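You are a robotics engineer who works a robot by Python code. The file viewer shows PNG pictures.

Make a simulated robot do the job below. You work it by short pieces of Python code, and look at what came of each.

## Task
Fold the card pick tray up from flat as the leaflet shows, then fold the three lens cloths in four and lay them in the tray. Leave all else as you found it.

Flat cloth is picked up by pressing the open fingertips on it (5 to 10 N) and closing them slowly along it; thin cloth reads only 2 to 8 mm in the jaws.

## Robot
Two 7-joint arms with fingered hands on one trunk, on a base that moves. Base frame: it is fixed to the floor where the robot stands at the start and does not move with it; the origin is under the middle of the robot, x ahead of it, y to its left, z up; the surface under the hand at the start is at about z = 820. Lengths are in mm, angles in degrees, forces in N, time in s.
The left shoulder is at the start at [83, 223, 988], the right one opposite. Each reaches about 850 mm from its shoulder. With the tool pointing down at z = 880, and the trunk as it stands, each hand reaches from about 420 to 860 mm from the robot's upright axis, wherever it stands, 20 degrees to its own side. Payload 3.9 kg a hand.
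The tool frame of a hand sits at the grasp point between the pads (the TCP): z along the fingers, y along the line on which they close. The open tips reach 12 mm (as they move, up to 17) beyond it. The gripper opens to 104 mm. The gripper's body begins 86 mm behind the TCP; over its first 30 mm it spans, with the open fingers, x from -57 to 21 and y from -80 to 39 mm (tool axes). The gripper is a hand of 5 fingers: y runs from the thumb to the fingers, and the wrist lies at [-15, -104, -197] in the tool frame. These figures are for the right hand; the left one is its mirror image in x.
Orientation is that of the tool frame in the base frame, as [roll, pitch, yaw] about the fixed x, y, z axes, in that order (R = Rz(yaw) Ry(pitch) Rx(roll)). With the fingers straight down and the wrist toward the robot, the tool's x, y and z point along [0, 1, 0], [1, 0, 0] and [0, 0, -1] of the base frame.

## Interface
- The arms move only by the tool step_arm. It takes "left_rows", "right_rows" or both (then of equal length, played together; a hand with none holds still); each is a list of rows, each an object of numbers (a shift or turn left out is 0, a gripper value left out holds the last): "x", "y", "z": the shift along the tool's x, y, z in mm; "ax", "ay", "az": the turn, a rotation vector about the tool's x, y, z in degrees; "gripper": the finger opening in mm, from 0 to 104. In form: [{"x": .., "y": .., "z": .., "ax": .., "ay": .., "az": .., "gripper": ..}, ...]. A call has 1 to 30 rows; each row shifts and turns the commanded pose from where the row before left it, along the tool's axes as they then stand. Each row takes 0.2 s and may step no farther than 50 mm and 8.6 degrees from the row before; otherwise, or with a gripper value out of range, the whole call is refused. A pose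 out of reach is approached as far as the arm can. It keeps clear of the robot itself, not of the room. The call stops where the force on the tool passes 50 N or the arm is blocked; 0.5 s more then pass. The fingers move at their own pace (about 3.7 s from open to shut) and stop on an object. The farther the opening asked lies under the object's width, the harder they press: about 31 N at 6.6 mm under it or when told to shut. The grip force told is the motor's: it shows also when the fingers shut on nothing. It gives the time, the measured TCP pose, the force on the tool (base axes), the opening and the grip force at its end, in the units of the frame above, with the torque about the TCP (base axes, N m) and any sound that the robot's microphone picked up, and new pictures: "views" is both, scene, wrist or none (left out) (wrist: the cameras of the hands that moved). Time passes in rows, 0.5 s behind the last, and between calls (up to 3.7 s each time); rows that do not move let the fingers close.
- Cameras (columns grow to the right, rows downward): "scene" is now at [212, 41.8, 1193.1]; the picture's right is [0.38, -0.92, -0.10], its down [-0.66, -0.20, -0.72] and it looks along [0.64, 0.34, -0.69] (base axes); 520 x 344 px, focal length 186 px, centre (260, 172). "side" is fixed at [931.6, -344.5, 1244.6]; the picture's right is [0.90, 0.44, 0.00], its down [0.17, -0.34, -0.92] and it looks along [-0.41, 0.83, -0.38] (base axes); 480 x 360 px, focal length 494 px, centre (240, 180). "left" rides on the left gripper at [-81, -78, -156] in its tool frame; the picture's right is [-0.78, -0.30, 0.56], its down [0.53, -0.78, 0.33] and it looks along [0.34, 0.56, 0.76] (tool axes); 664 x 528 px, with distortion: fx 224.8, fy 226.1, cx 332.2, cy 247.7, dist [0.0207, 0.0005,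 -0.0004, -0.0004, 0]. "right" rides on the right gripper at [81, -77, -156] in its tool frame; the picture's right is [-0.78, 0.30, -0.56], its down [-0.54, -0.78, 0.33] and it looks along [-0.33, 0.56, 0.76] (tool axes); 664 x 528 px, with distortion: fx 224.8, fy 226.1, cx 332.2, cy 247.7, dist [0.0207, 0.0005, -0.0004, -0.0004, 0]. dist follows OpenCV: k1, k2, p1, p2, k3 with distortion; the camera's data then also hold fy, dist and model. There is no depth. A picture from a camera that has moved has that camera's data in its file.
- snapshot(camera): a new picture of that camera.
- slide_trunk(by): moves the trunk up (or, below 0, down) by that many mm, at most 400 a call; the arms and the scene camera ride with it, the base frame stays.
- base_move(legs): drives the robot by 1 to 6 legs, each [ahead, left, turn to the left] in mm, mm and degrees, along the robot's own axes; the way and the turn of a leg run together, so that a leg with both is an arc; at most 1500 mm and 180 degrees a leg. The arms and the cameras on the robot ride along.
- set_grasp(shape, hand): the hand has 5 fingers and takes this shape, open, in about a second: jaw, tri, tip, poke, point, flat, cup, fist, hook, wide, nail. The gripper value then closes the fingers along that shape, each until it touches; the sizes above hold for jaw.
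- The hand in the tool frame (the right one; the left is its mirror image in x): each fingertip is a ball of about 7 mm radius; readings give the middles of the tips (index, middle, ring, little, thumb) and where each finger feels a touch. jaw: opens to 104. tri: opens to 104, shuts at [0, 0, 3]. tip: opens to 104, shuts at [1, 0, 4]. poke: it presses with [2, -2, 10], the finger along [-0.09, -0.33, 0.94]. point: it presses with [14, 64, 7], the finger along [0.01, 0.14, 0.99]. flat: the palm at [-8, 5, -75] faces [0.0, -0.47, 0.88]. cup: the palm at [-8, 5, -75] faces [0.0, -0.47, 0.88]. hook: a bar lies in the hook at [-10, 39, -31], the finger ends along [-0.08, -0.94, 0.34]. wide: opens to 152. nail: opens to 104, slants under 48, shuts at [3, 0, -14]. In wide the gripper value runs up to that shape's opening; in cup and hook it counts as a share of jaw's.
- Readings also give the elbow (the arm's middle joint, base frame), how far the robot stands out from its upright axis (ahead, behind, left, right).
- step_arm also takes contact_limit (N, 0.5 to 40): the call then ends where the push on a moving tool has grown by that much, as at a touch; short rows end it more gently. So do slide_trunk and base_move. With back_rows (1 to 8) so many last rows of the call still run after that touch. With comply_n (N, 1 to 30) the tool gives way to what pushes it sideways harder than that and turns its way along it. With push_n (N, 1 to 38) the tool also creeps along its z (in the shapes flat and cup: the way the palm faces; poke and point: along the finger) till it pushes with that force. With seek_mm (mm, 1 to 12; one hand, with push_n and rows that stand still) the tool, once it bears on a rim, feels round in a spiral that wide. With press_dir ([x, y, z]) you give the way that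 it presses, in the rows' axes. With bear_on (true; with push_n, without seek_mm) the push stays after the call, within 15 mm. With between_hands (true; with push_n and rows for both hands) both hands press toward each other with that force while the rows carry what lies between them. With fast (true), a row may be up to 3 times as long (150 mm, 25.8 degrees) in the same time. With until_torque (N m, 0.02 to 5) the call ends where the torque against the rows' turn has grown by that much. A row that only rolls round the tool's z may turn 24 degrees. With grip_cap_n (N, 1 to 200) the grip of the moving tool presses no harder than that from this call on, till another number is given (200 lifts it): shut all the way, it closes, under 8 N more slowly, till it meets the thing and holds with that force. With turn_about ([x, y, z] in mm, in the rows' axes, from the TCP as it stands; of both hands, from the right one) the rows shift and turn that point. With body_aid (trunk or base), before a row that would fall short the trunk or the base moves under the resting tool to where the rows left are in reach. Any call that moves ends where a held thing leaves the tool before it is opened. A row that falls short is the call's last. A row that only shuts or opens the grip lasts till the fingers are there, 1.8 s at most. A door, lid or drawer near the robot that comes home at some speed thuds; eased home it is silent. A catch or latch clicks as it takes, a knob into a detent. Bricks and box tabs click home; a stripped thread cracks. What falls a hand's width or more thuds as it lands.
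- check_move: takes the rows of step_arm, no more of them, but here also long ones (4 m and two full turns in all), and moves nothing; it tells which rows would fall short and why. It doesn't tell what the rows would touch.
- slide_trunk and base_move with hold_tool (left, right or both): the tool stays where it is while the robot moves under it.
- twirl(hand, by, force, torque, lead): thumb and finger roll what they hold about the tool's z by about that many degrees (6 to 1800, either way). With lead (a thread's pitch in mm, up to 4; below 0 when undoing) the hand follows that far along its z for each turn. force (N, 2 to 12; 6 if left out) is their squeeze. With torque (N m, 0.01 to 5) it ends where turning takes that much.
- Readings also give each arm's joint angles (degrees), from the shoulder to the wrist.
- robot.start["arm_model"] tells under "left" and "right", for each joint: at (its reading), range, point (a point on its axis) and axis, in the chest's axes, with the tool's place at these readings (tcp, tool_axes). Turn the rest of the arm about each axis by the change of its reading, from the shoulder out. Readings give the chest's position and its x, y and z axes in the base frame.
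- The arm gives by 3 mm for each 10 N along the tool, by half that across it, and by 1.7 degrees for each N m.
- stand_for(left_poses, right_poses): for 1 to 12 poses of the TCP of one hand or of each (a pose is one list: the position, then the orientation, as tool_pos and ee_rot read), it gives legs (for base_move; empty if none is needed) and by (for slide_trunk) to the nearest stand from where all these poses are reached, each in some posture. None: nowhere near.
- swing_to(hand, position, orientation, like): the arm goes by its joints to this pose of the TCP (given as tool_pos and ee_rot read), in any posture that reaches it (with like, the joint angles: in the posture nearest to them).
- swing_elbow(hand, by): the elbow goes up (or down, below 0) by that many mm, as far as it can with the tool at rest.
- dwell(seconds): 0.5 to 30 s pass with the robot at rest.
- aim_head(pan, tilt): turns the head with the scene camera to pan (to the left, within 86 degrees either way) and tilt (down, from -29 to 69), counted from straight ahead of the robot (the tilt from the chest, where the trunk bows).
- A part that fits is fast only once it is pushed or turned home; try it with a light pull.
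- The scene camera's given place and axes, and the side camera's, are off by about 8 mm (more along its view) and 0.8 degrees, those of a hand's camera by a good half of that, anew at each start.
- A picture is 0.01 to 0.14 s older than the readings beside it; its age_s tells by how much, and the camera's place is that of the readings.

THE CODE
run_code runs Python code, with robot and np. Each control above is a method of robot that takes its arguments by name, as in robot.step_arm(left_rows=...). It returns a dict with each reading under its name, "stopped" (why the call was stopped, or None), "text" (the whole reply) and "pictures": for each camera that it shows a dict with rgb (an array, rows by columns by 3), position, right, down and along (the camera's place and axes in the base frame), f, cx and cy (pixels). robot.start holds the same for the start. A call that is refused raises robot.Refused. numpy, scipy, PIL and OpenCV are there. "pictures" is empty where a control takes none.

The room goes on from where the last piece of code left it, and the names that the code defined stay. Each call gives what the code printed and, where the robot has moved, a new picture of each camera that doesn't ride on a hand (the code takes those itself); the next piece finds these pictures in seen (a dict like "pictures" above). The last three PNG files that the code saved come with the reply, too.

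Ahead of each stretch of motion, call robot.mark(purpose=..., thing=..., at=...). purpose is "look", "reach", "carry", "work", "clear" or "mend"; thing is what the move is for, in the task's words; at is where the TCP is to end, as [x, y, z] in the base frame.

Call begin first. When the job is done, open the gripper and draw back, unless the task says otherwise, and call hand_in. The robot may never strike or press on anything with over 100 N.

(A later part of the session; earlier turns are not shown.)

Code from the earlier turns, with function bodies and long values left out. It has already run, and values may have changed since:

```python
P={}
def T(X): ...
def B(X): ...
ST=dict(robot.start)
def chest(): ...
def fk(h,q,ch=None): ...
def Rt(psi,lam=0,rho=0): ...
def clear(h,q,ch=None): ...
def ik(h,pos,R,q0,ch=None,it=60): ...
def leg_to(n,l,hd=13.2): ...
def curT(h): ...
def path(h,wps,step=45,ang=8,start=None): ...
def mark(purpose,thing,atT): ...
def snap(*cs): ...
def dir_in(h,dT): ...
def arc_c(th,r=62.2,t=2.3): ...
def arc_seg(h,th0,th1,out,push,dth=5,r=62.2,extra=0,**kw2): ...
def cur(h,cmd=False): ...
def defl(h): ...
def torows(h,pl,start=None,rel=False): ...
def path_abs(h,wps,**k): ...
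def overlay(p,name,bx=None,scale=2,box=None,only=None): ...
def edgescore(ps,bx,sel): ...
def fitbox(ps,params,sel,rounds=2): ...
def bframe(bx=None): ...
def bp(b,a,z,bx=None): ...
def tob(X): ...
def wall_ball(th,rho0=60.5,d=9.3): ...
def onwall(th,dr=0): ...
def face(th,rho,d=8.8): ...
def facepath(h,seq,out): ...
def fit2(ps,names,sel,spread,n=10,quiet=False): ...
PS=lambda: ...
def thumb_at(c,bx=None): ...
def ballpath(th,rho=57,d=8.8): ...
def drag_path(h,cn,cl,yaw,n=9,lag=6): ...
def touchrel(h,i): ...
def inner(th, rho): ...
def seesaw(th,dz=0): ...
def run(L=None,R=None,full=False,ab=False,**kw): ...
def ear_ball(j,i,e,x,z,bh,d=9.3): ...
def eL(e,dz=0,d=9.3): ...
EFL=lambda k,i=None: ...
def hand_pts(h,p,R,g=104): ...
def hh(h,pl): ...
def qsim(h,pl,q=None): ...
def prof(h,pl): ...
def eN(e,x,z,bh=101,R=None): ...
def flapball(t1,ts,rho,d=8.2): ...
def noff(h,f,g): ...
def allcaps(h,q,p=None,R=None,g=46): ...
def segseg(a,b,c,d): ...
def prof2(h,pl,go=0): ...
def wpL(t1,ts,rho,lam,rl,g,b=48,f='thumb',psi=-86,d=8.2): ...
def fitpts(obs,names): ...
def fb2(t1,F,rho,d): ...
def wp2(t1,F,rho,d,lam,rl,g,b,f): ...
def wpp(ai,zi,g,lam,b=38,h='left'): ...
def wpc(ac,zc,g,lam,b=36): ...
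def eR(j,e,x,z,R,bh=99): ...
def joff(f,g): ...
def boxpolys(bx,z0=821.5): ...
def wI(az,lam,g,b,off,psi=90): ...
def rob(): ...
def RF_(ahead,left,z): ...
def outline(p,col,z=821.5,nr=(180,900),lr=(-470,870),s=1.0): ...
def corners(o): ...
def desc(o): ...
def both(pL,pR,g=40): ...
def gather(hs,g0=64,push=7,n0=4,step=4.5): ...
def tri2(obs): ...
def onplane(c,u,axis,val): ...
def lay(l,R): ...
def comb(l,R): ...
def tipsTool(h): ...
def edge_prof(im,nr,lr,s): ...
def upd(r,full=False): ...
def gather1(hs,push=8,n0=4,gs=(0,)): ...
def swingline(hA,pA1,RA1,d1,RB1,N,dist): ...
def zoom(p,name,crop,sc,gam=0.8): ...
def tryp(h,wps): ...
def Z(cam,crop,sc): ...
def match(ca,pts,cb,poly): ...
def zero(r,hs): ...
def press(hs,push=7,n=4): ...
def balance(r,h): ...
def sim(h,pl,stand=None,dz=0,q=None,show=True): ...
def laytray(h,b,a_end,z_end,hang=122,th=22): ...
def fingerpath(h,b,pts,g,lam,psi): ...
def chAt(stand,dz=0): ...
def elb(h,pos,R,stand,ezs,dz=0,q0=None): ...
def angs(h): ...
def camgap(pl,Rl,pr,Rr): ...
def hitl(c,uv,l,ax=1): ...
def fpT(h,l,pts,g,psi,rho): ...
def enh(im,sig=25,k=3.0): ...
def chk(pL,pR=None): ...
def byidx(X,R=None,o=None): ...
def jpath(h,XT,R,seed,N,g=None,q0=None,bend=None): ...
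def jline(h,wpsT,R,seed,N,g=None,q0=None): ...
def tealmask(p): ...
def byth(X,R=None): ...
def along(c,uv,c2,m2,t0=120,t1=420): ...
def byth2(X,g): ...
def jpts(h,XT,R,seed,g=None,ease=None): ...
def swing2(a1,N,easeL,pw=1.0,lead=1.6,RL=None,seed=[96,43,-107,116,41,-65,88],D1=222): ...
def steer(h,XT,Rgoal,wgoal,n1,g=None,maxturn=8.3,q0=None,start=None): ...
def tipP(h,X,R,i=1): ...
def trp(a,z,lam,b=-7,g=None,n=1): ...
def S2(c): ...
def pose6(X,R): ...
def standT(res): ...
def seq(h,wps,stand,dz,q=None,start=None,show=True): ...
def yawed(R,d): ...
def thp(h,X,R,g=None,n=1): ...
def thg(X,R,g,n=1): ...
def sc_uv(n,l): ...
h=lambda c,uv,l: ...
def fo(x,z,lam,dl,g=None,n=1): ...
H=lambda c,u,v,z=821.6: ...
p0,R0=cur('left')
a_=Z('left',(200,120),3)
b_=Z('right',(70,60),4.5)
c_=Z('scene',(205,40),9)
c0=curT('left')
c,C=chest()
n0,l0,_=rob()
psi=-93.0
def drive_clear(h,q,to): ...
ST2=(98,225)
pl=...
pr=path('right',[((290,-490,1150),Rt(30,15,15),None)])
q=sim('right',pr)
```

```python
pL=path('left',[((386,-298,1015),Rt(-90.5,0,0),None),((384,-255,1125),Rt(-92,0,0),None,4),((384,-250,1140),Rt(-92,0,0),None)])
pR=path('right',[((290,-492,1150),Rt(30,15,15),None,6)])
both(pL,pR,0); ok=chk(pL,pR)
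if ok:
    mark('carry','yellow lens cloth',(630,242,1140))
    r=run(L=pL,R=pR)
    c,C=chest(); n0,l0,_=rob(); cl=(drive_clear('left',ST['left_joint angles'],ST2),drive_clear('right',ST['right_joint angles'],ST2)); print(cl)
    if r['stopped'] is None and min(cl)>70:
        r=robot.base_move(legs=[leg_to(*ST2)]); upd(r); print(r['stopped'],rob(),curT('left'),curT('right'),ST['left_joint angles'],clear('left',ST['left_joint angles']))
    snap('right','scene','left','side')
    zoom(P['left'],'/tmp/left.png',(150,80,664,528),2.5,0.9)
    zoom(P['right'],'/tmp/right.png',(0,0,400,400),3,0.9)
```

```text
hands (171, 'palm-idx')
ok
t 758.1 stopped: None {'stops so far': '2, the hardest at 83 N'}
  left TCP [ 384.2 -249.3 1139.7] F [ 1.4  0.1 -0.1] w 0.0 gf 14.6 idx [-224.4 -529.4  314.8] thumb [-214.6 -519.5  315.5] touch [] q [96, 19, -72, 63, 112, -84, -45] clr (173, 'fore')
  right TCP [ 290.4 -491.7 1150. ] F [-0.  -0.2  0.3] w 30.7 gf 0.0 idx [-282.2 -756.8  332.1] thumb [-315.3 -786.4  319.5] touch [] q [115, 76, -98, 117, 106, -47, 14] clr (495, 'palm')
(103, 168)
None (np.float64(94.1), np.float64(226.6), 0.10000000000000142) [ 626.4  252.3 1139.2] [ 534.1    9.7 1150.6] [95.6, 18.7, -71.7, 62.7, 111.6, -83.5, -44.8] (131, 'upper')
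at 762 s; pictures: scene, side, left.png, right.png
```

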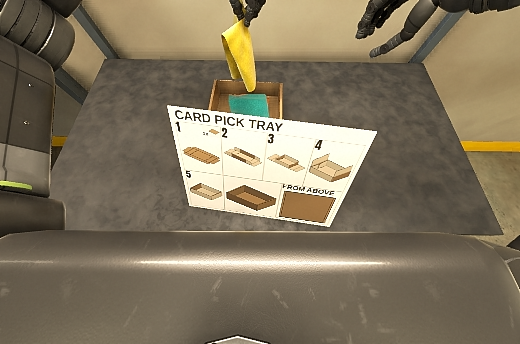

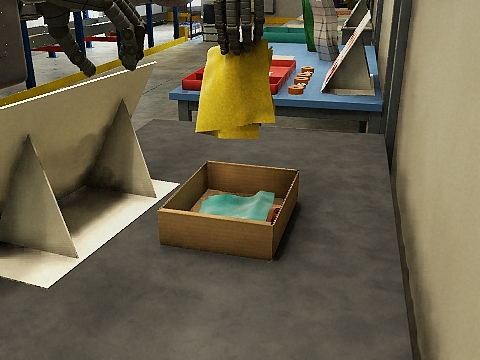

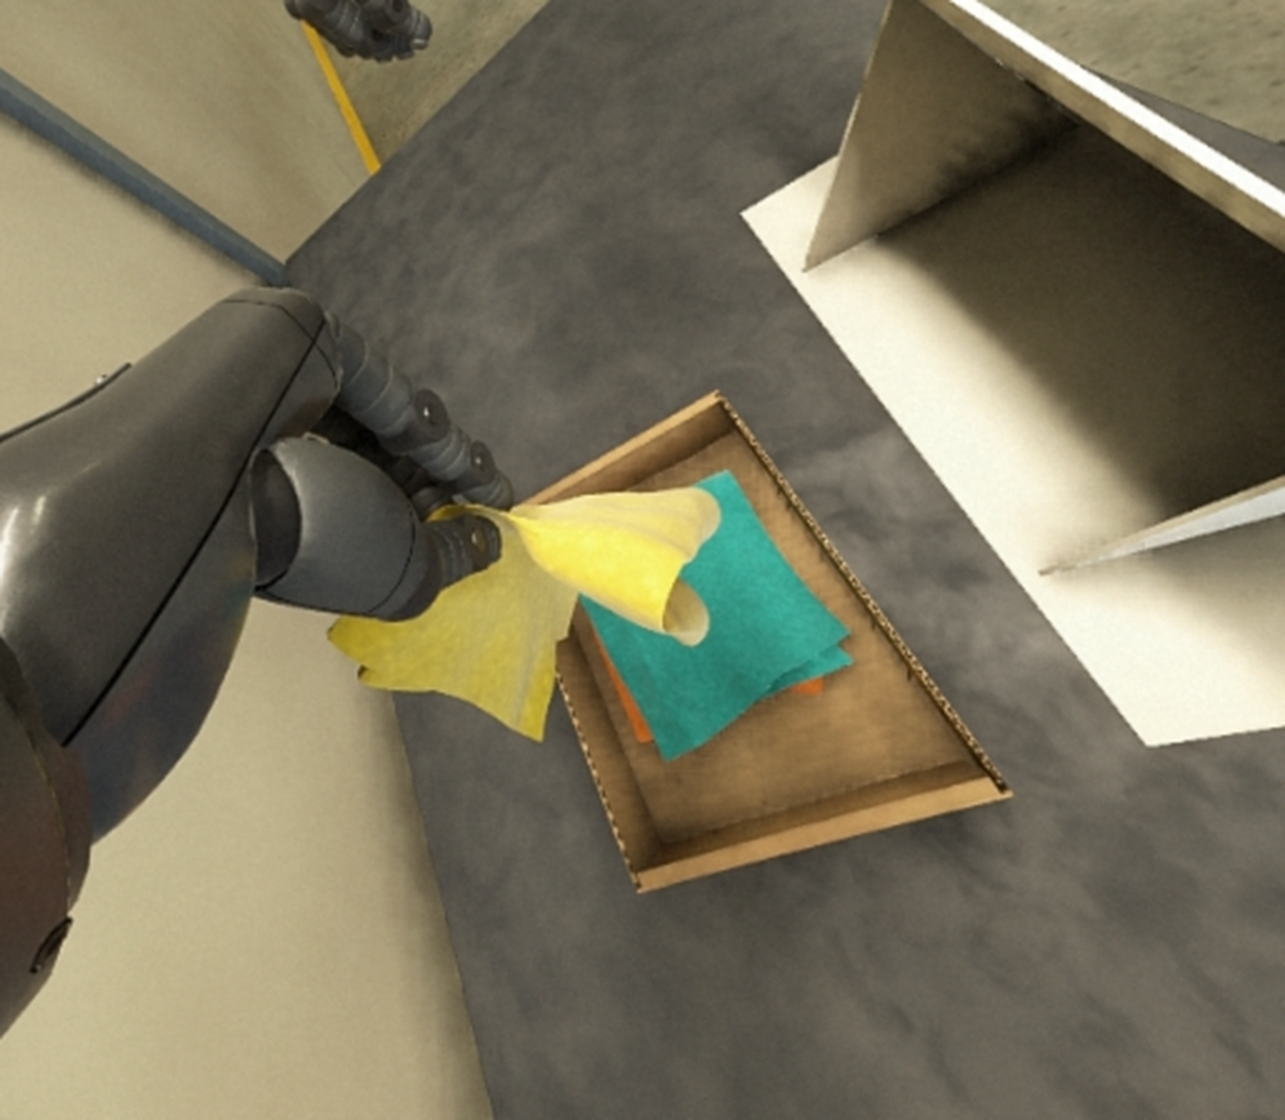

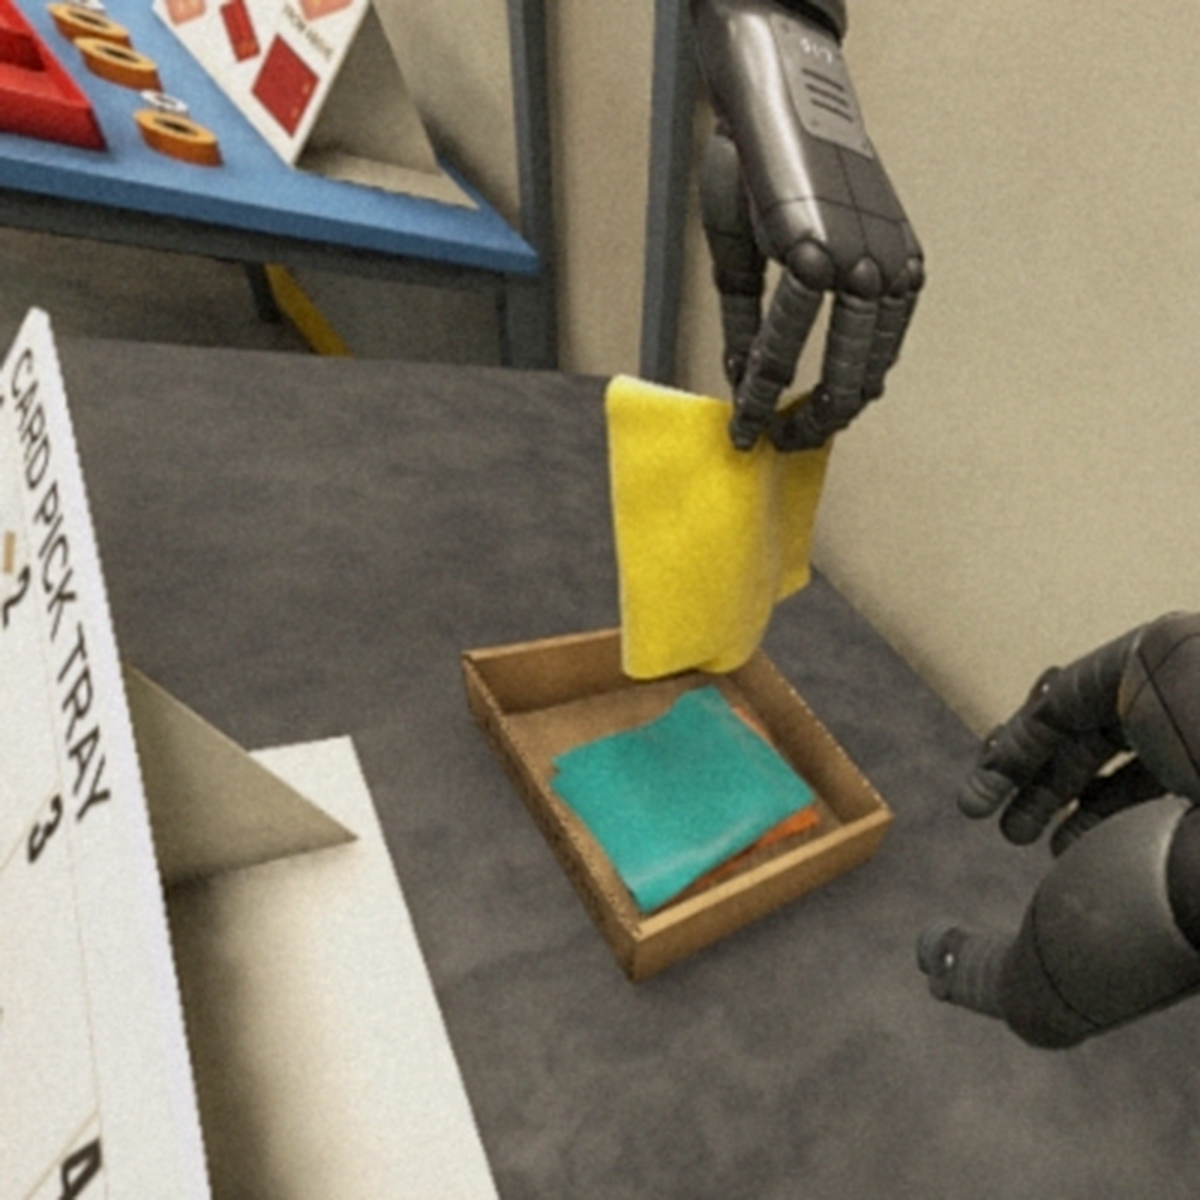

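```python
a_=Z('left',(150,80),2.5); b_=Z('right',(0,0),3); s_=lambda u,v:('side',(u,v))
for nm,o in [('-a,-b',[a_(717,391),b_(635,938),s_(157.3,209.3)]),('-a,+b',[b_(893,813),s_(272.7,223.2)]),('+a,-b',[a_(1013,796),b_(463,653)]),('+a,+b',[a_(638,891),s_(298.7,170.2)])]:
    X,e=tri2(o); print(nm,X,e,tob(X))
for nm,o in [('teal -a,-b',[a_(727,471),b_(645,910)]),('teal +a,-b top',[a_(851,633),b_(551,782)]),('teal +a,-b low',[a_(853,662),b_(553,764)]),('teal +a,+b',[a_(668,759),b_(712,687),s_(274,193)])]:
    X,e=tri2(o); print(nm,tob(X),e)
zoom(P['side'],'/tmp/side.png',(150,20,310,270),5,0.9)
c0=curT('left')
for nm,o in [('ridge near',[a_(666,632),b_(618,378),s_(209,48)]),('outer bottom near',[a_(710,500),b_(630,675),s_(196,131)]),('far bottom',[a_(542,741),b_(810,583),s_(275,122)])]:
    X,e=tri2(o); print(nm,(X-c0).round(),e)
```

```text
-a,-b [524.5 147.  885.1] [0.3, 0.1, 0.2] [ -96.5 -124.3   63.6]
-a,+b [719.8 138.1 886.6] [0.5, 0.5] [  99.  -123.    65.1]
+a,-b [536.5 395.2 884. ] [1.2, 1.2] [-97.5 124.2  62.5]
+a,+b [731.5 385.7 882.3] [0.2, 0.2] [ 97.7 124.9  60.8]
teal -a,-b [-71.3 -86.8  12.5] [0.9, 0.9]
teal +a,-b top [-79.1  39.4   7.5] [1.7, 1.7]
teal +a,-b low [-71.1  54.5   7.2] [0.9, 0.9]
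teal +a,+b [58.9 71.3 28.7] [1.0, 0.3, 1.0]
ridge near [-44.  51. -11.] [6.3, 3.6, 8.3]
outer bottom near [ -61.   -9. -144.] [0.5, 0.6, 0.6]
far bottom [  76.   41. -138.] [13.7, 17.3, 8.7]
at 762 s; pictures: side.png
```

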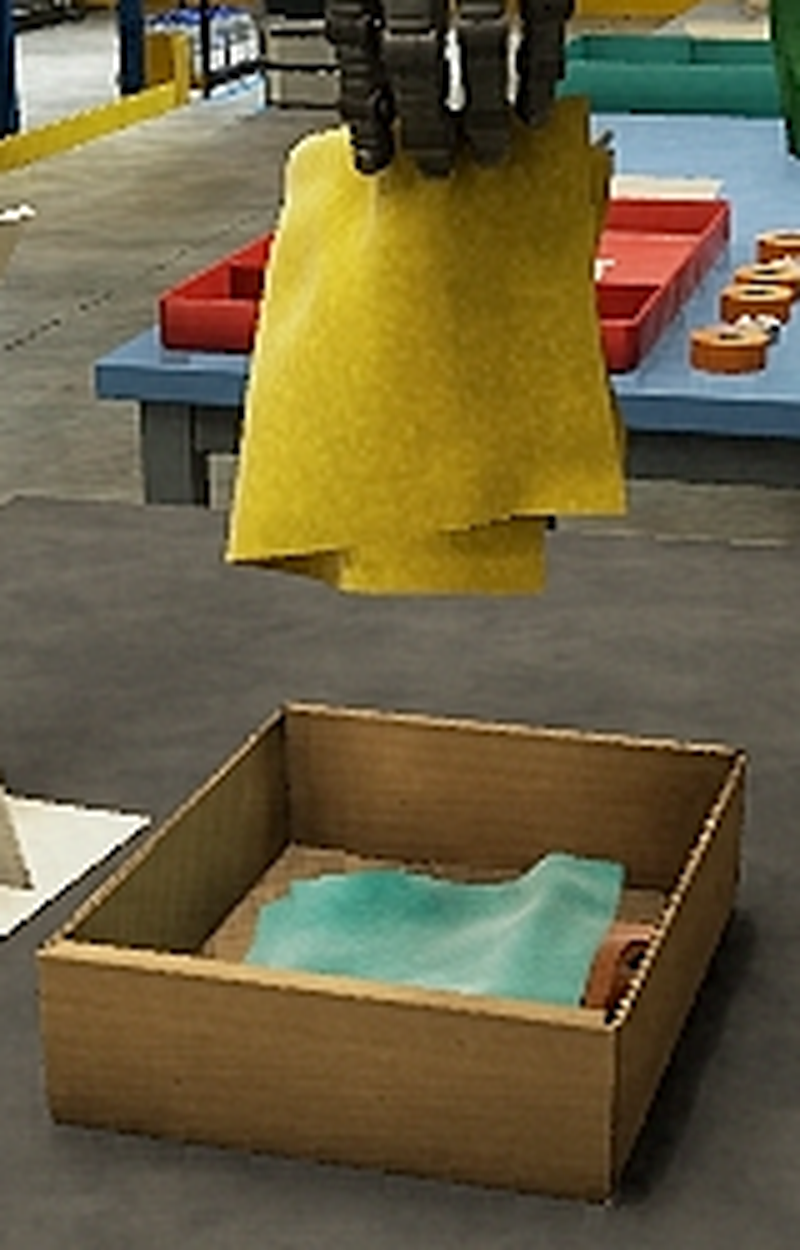

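```python
def swung(h,q,dq3):
    p,R=fk(h,q)[:2]; q=np.array(q,float)
    for k in range(20):
        _,_,pts,axs=fk(h,q); J=np.r_[np.cross(axs,p-pts).T,200*axs.T]; nv=np.linalg.svd(J)[2][-1]; q=q+nv/nv[2]*dq3/20; q,_=ik(h,p,R,q)
    return q
TR=[(15,300,0),(35,260,0),(42,215,0),(50,195,-2),(60,178,-4),(58,165,-6),(46,148,-8),(30,128,-10),(10,106,-11),(-12,86,-12),(-34,70,-12),(-50,58,-12),(-60,50,-12)]
pl=path('left',[trp(a,z,lam,b=-3) for a,z,lam in TR])
q0=np.array(ST['left_joint angles'],float); e0=fk('left',q0)[2][3][2]
for d in (0,-15,-25,-35):
    q=swung('left',q0,d); print(d,np.round(q),'elbow up',round(fk('left',q)[2][3][2]-e0)); sim('left',pl,q=q)
```

```text
0 [ 96.  19. -72.  63. 112. -84. -45.] elbow up 0
left None 136u 135f 126f 118f 112f 109f 102f 89f 73f 55f 37f 21f 9f 1f [76, 8, -85, 56, 95, -67, -50] elbow [424.0, 477.0, 1123.0]
-15 [103.  20. -87.  63. 124. -77. -48.] elbow up 35
left None 164u 158f 148f 133c 122c 113c 108c 103c 91f 74f 57f 43f 32f 25f [83, 8, -100, 56, 109, -59, -52] elbow [432.0, 476.0, 1157.0]
-25 [108.  20. -97.  63. 133. -73. -52.] elbow up 59
left None 179u 165c 148c 133c 122c 113c 108c 103c 98c 86f 70f 57f 47f 40f [87, 7, -109, 56, 119, -55, -54] elbow [435.0, 470.0, 1179.0]
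-35 [ 113.   19. -107.   63.  143.  -69.  -56.] elbow up 82
left None 193u 165c 148c 133c 122c 113c 108c 103c 98c 93c 82f 70f 61f 55f [91, 5, -118, 56, 130, -51, -57] elbow [436.0, 461.0, 1200.0]
at 762 s; pictures: none, as the robot has not moved
```

```python
mark('carry','yellow lens cloth',bp(-3,60,178))
r=robot.swing_elbow(hand='left',by=70); upd(r); print(r['stopped'],ST['left_joint angles'],curT('left'))
pl=path('left',[trp(a,z,lam,b=-3) for a,z,lam in TR]); prof('left',pl)
pl=path('left',[trp(a,z,lam,b=-3) for a,z,lam in TR[:7]]); ok=chk(pl)
if ok:
    r=run(L=pl)
    snap('right','left','side')
    zoom(P['left'],'/tmp/left.png',(150,80,664,528),2.5,0.9)
    zoom(P['right'],'/tmp/right.png',(120,120,330,340),5,0.9)
    zoom(P['side'],'/tmp/side.png',(140,90,320,270),6,0.9)
```

```text
None [111.0, 19.4, -101.9, 62.7, 138.3, -70.8, -53.9] [ 625.8  251.  1139.6]
187u 166c 149c 133c 122c 113c 108c 103c 97c 92f 77f 64f 55f 49f [90, 6, -114, 57, 125, -53, -55]
ok
t 765.6 stopped: None {'stops so far': '2, the hardest at 83 N'}
  left TCP [626.8 312.6 968.7] F [ 1.1 -0.1 -0.1] w 0.0 gf 13.2 idx [-11.5  45.1 143.6] thumb [ -1.1  55.  145.9] touch [] q [99, 25, -110, 70, 128, -60, -60] clr (102, 'cam')
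at 766 s; pictures: scene, side, left.png, right.png, side.png
```

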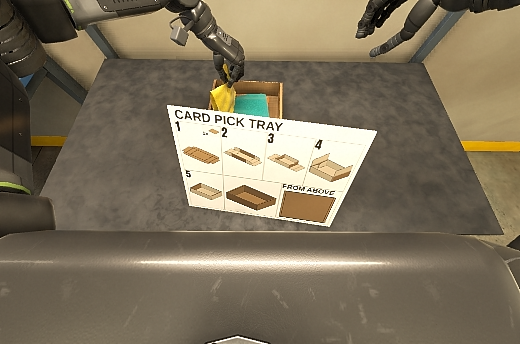

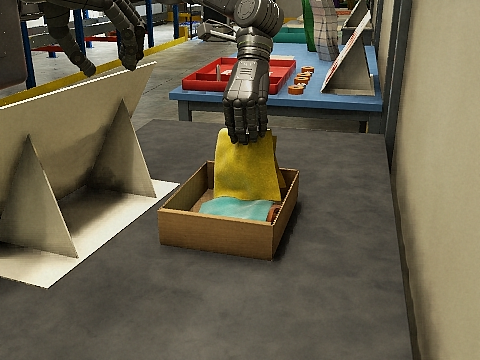

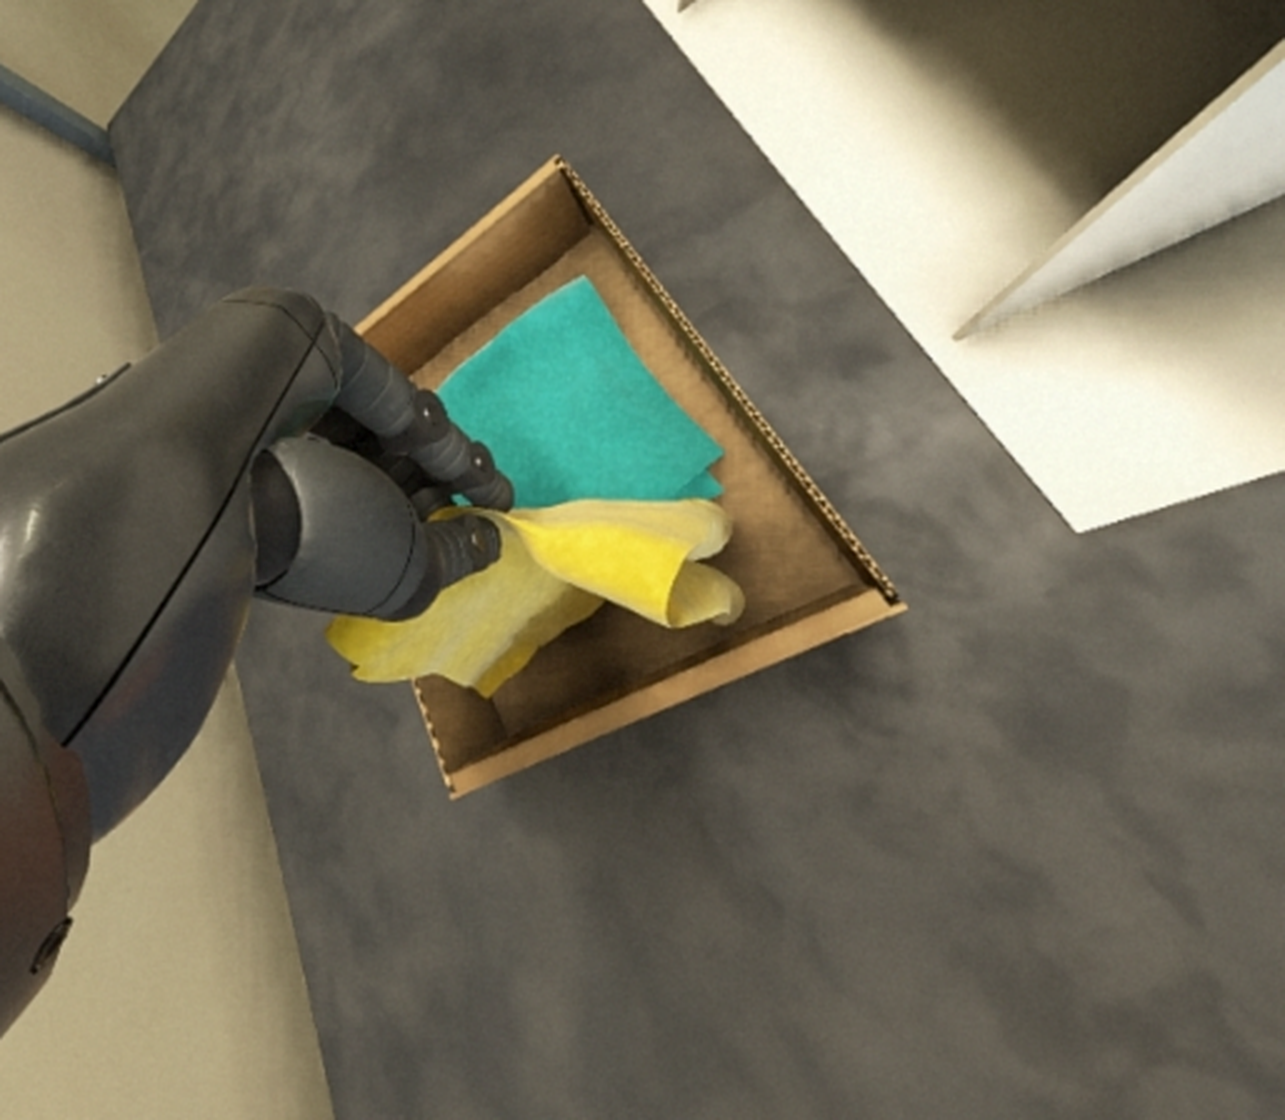

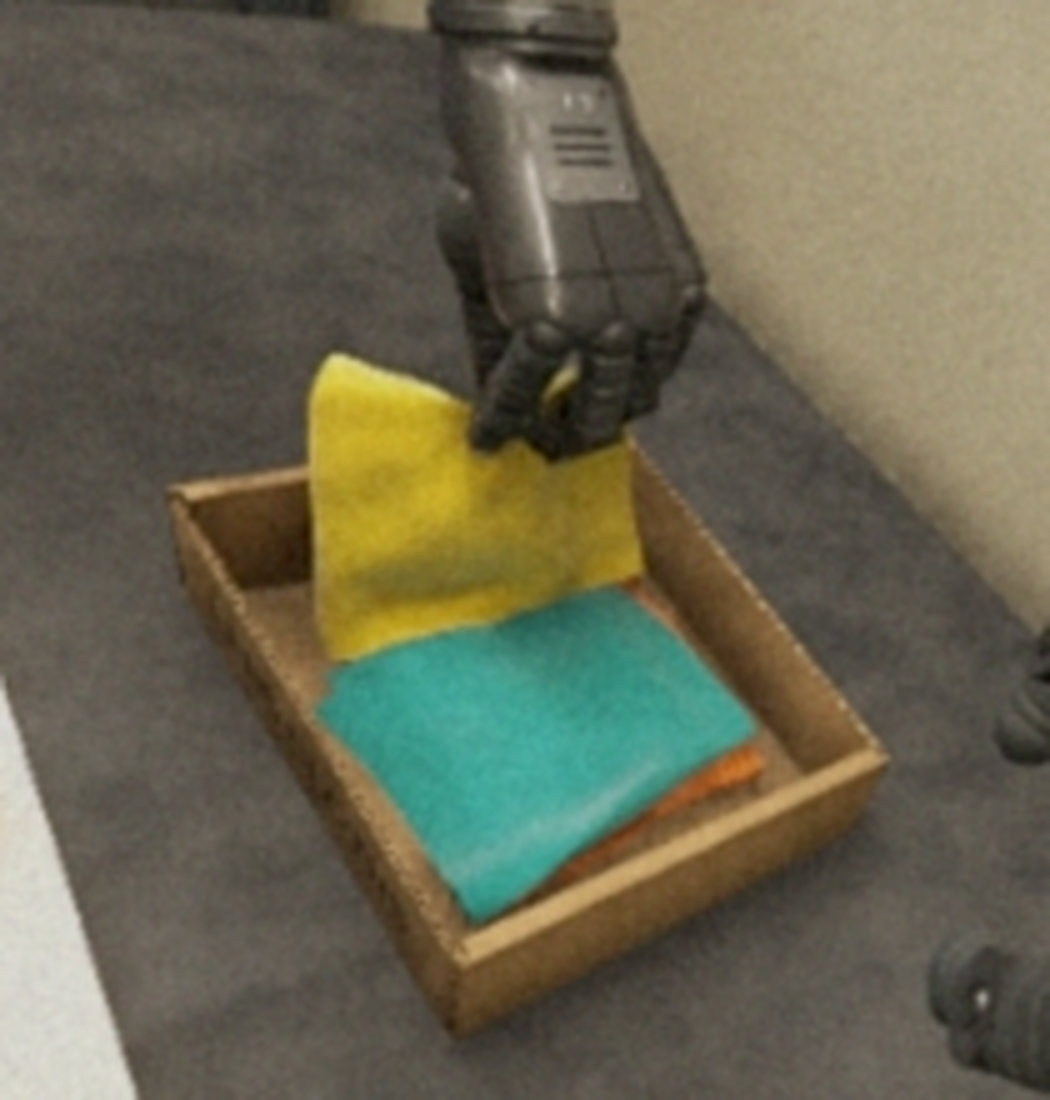

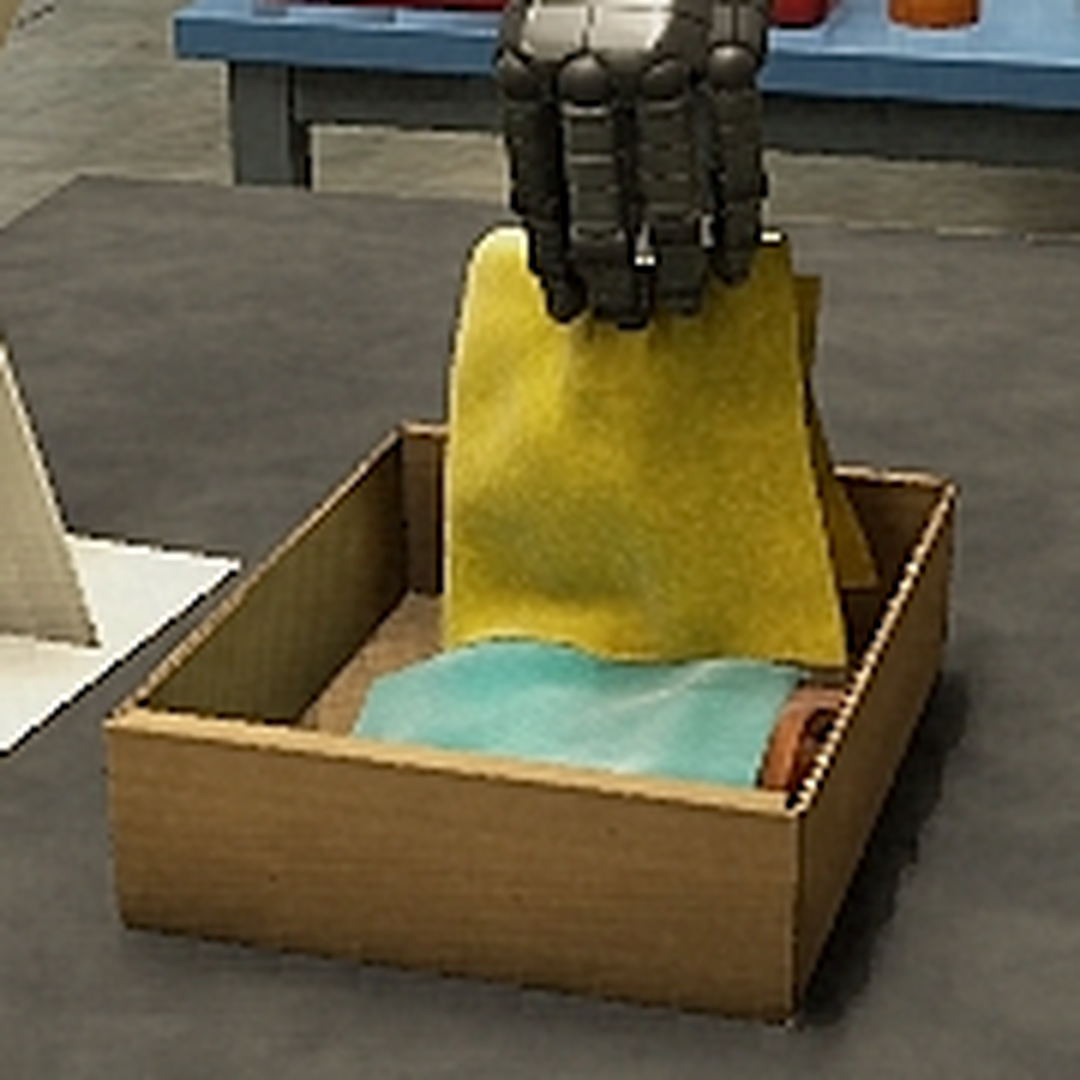

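```python
pl=path('left',[trp(a,z,lam,b=-3) for a,z,lam in [(36,139,-9),(25,129,-10),(14,118,-11),(3,107,-11),(-9,96,-12),(-21,85,-12)]]); prof('left',pl); ok=chk(pl)
if ok:
    mark('carry','yellow lens cloth',bp(-3,-60,50))
    r=run(L=pl)
    snap('right','left','side')
    zoom(P['left'],'/tmp/left.png',(150,80,664,528),2.5,0.9)
    zoom(P['right'],'/tmp/right.png',(120,120,330,340),5,0.9)
    zoom(P['side'],'/tmp/side.png',(140,90,320,270),6,0.9)
```

```text
101c 98c 96c 90f 83f 74f [94, 13, -113, 63, 125, -55, -56]
ok
t 767.9 stopped: None {'stops so far': '2, the hardest at 83 N'}
  left TCP [623.4 245.6 906.9] F [ 0.9 -0.1  0. ] w 0.0 gf 13.4 idx [-11.5 -21.7  81.7] thumb [ -1.1 -12.   84.7] touch [] q [94, 12, -114, 63, 125, -55, -55] clr (75, 'fore')
at 768 s; pictures: scene, side, left.png, right.png, side.png
```

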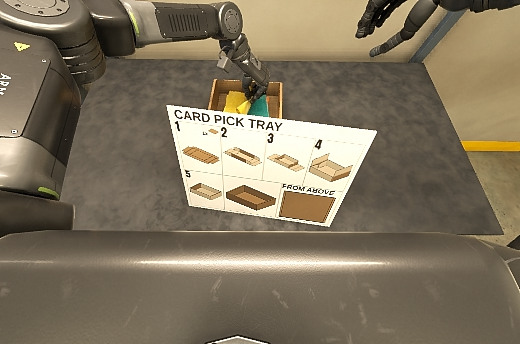

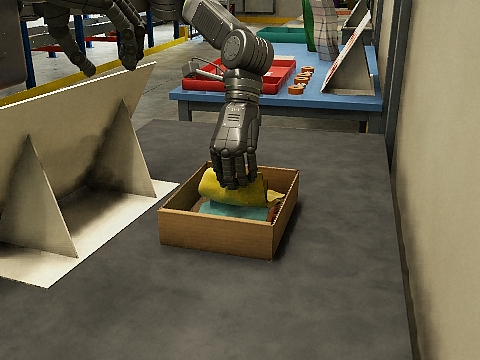

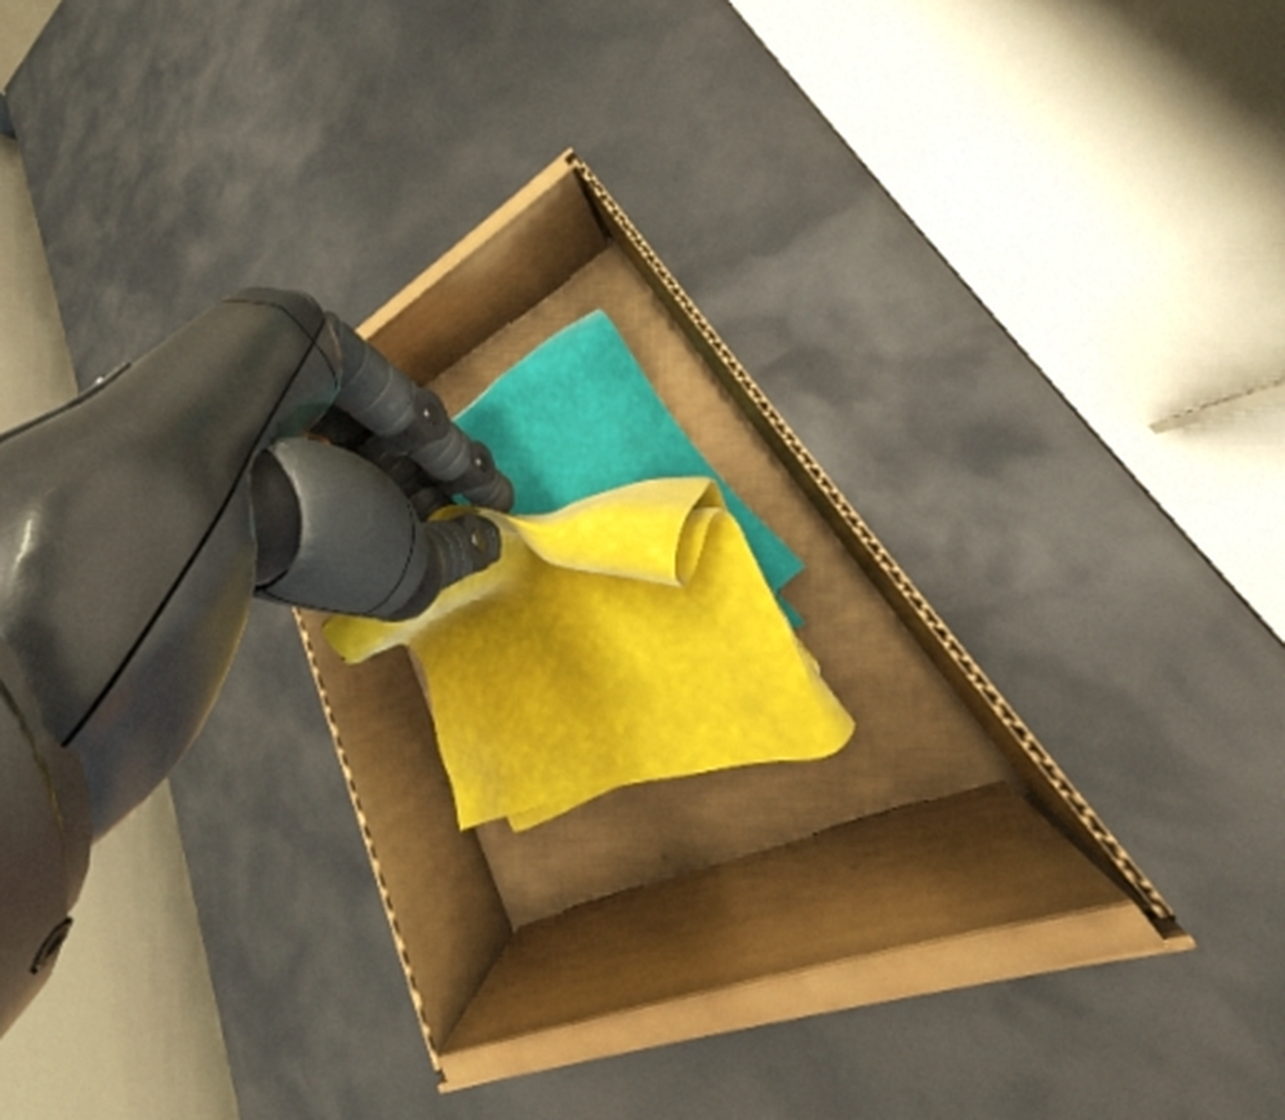

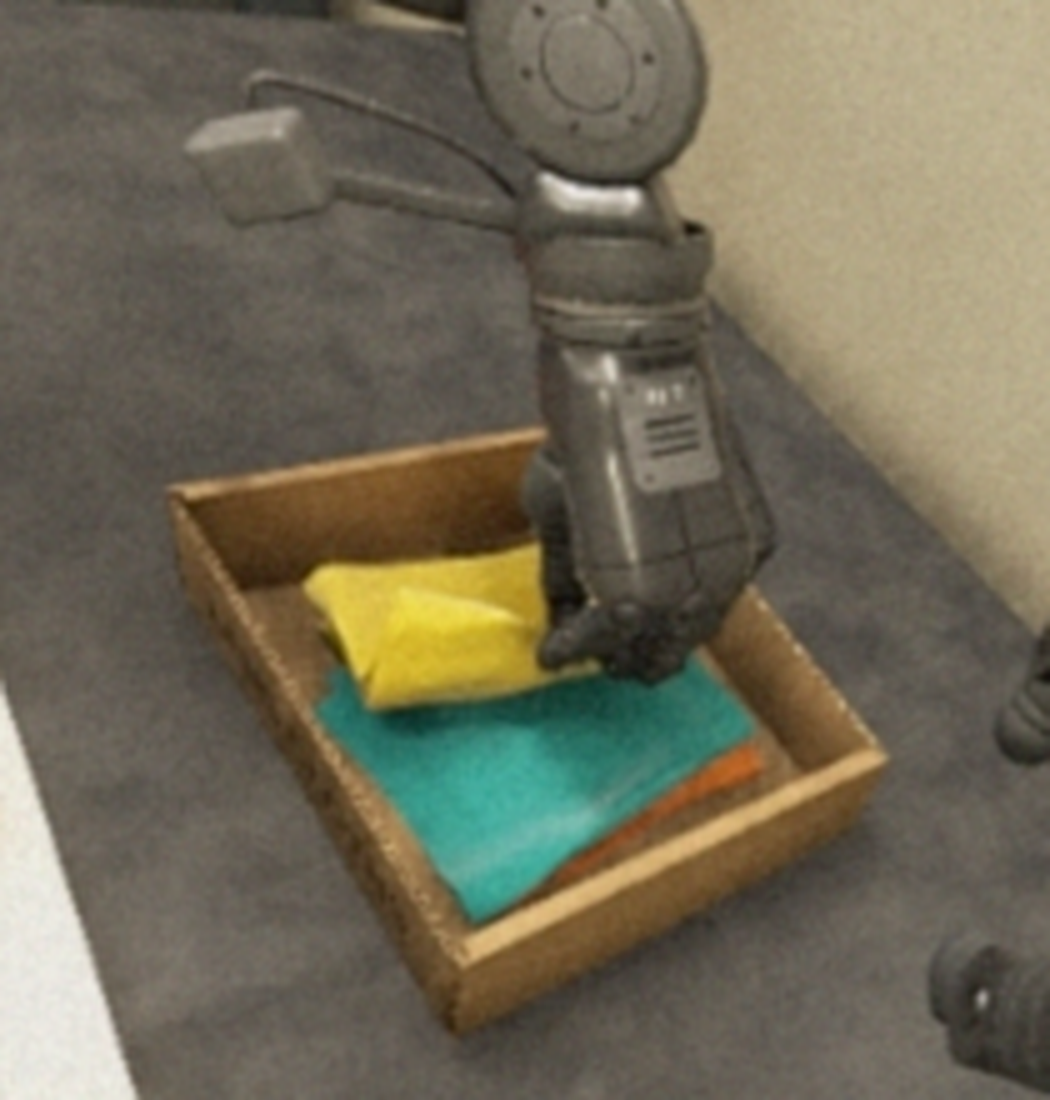

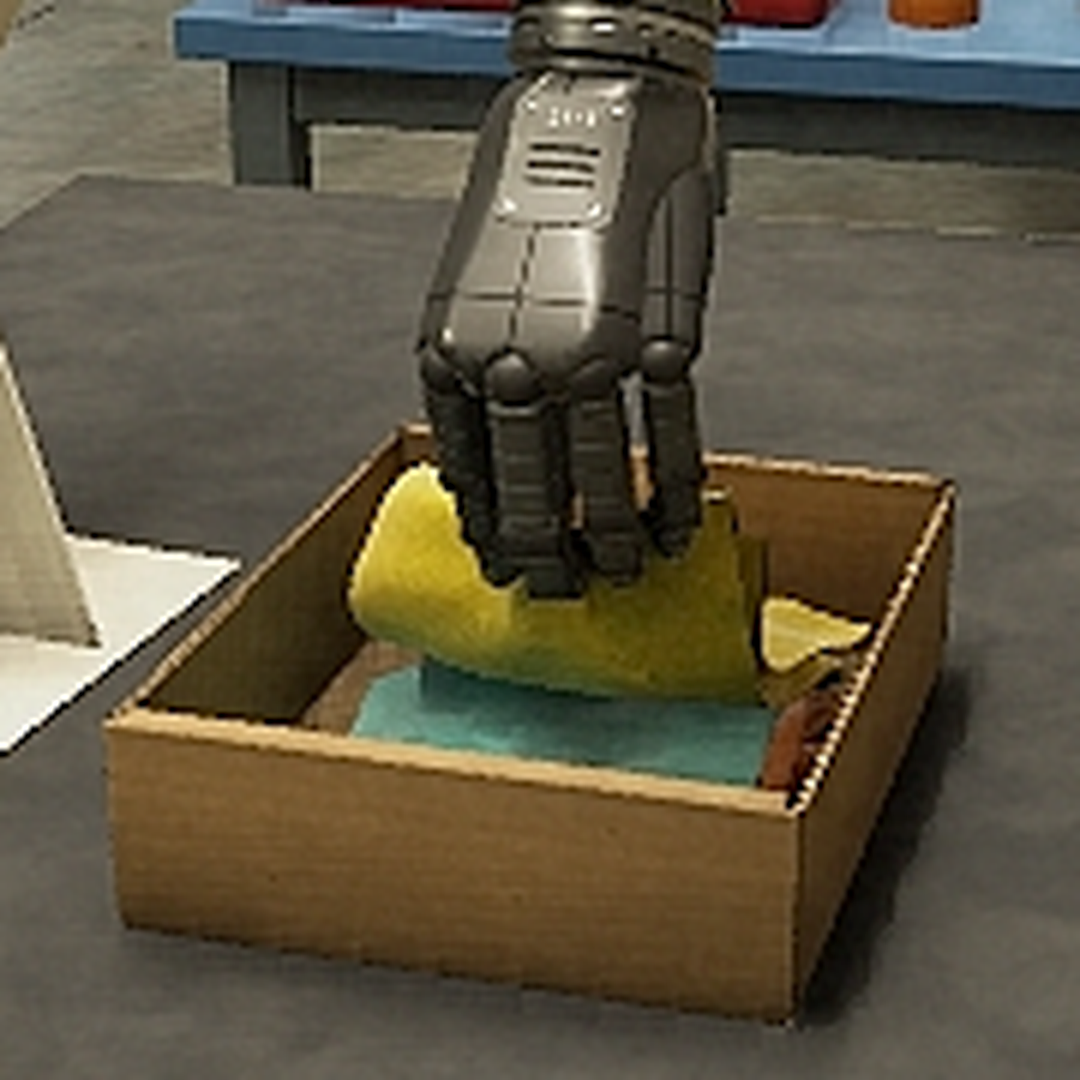

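```python
pl=path('left',[trp(a,z,lam,b=b) for a,z,lam,b in [(-32,75,-13,-4),(-43,66,-14,-6),(-52,59,-15,-7),(-58,55,-16,-8),(-61,52,-16,-8)]]); prof('left',pl); ok=chk(pl)
if ok:
    mark('carry','yellow lens cloth',bp(-8,-61,52))
    r=run(L=pl)
    snap('right','left','side')
    zoom(P['left'],'/tmp/left.png',(150,80,664,528),2.5,0.9)
    zoom(P['right'],'/tmp/right.png',(120,120,330,340),5,0.9)
    zoom(P['side'],'/tmp/side.png',(140,90,320,270),6,0.9)
```

```text
68f 63f 59f 58f 56f [92, 4, -116, 57, 123, -54, -51]
ok
t 769.4 stopped: None {'stops so far': '2, the hardest at 83 N'}
  left TCP [615.6 205.9 873.2] F [ 0.7 -0.2  0.1] w 0.0 gf 13.7 idx [-17.2 -61.5  48. ] thumb [ -6.7 -52.1  51.6] touch [] q [92, 4, -117, 57, 124, -54, -52] clr (57, 'fore')
at 769 s; pictures: scene, side, left.png, right.png, side.png
```

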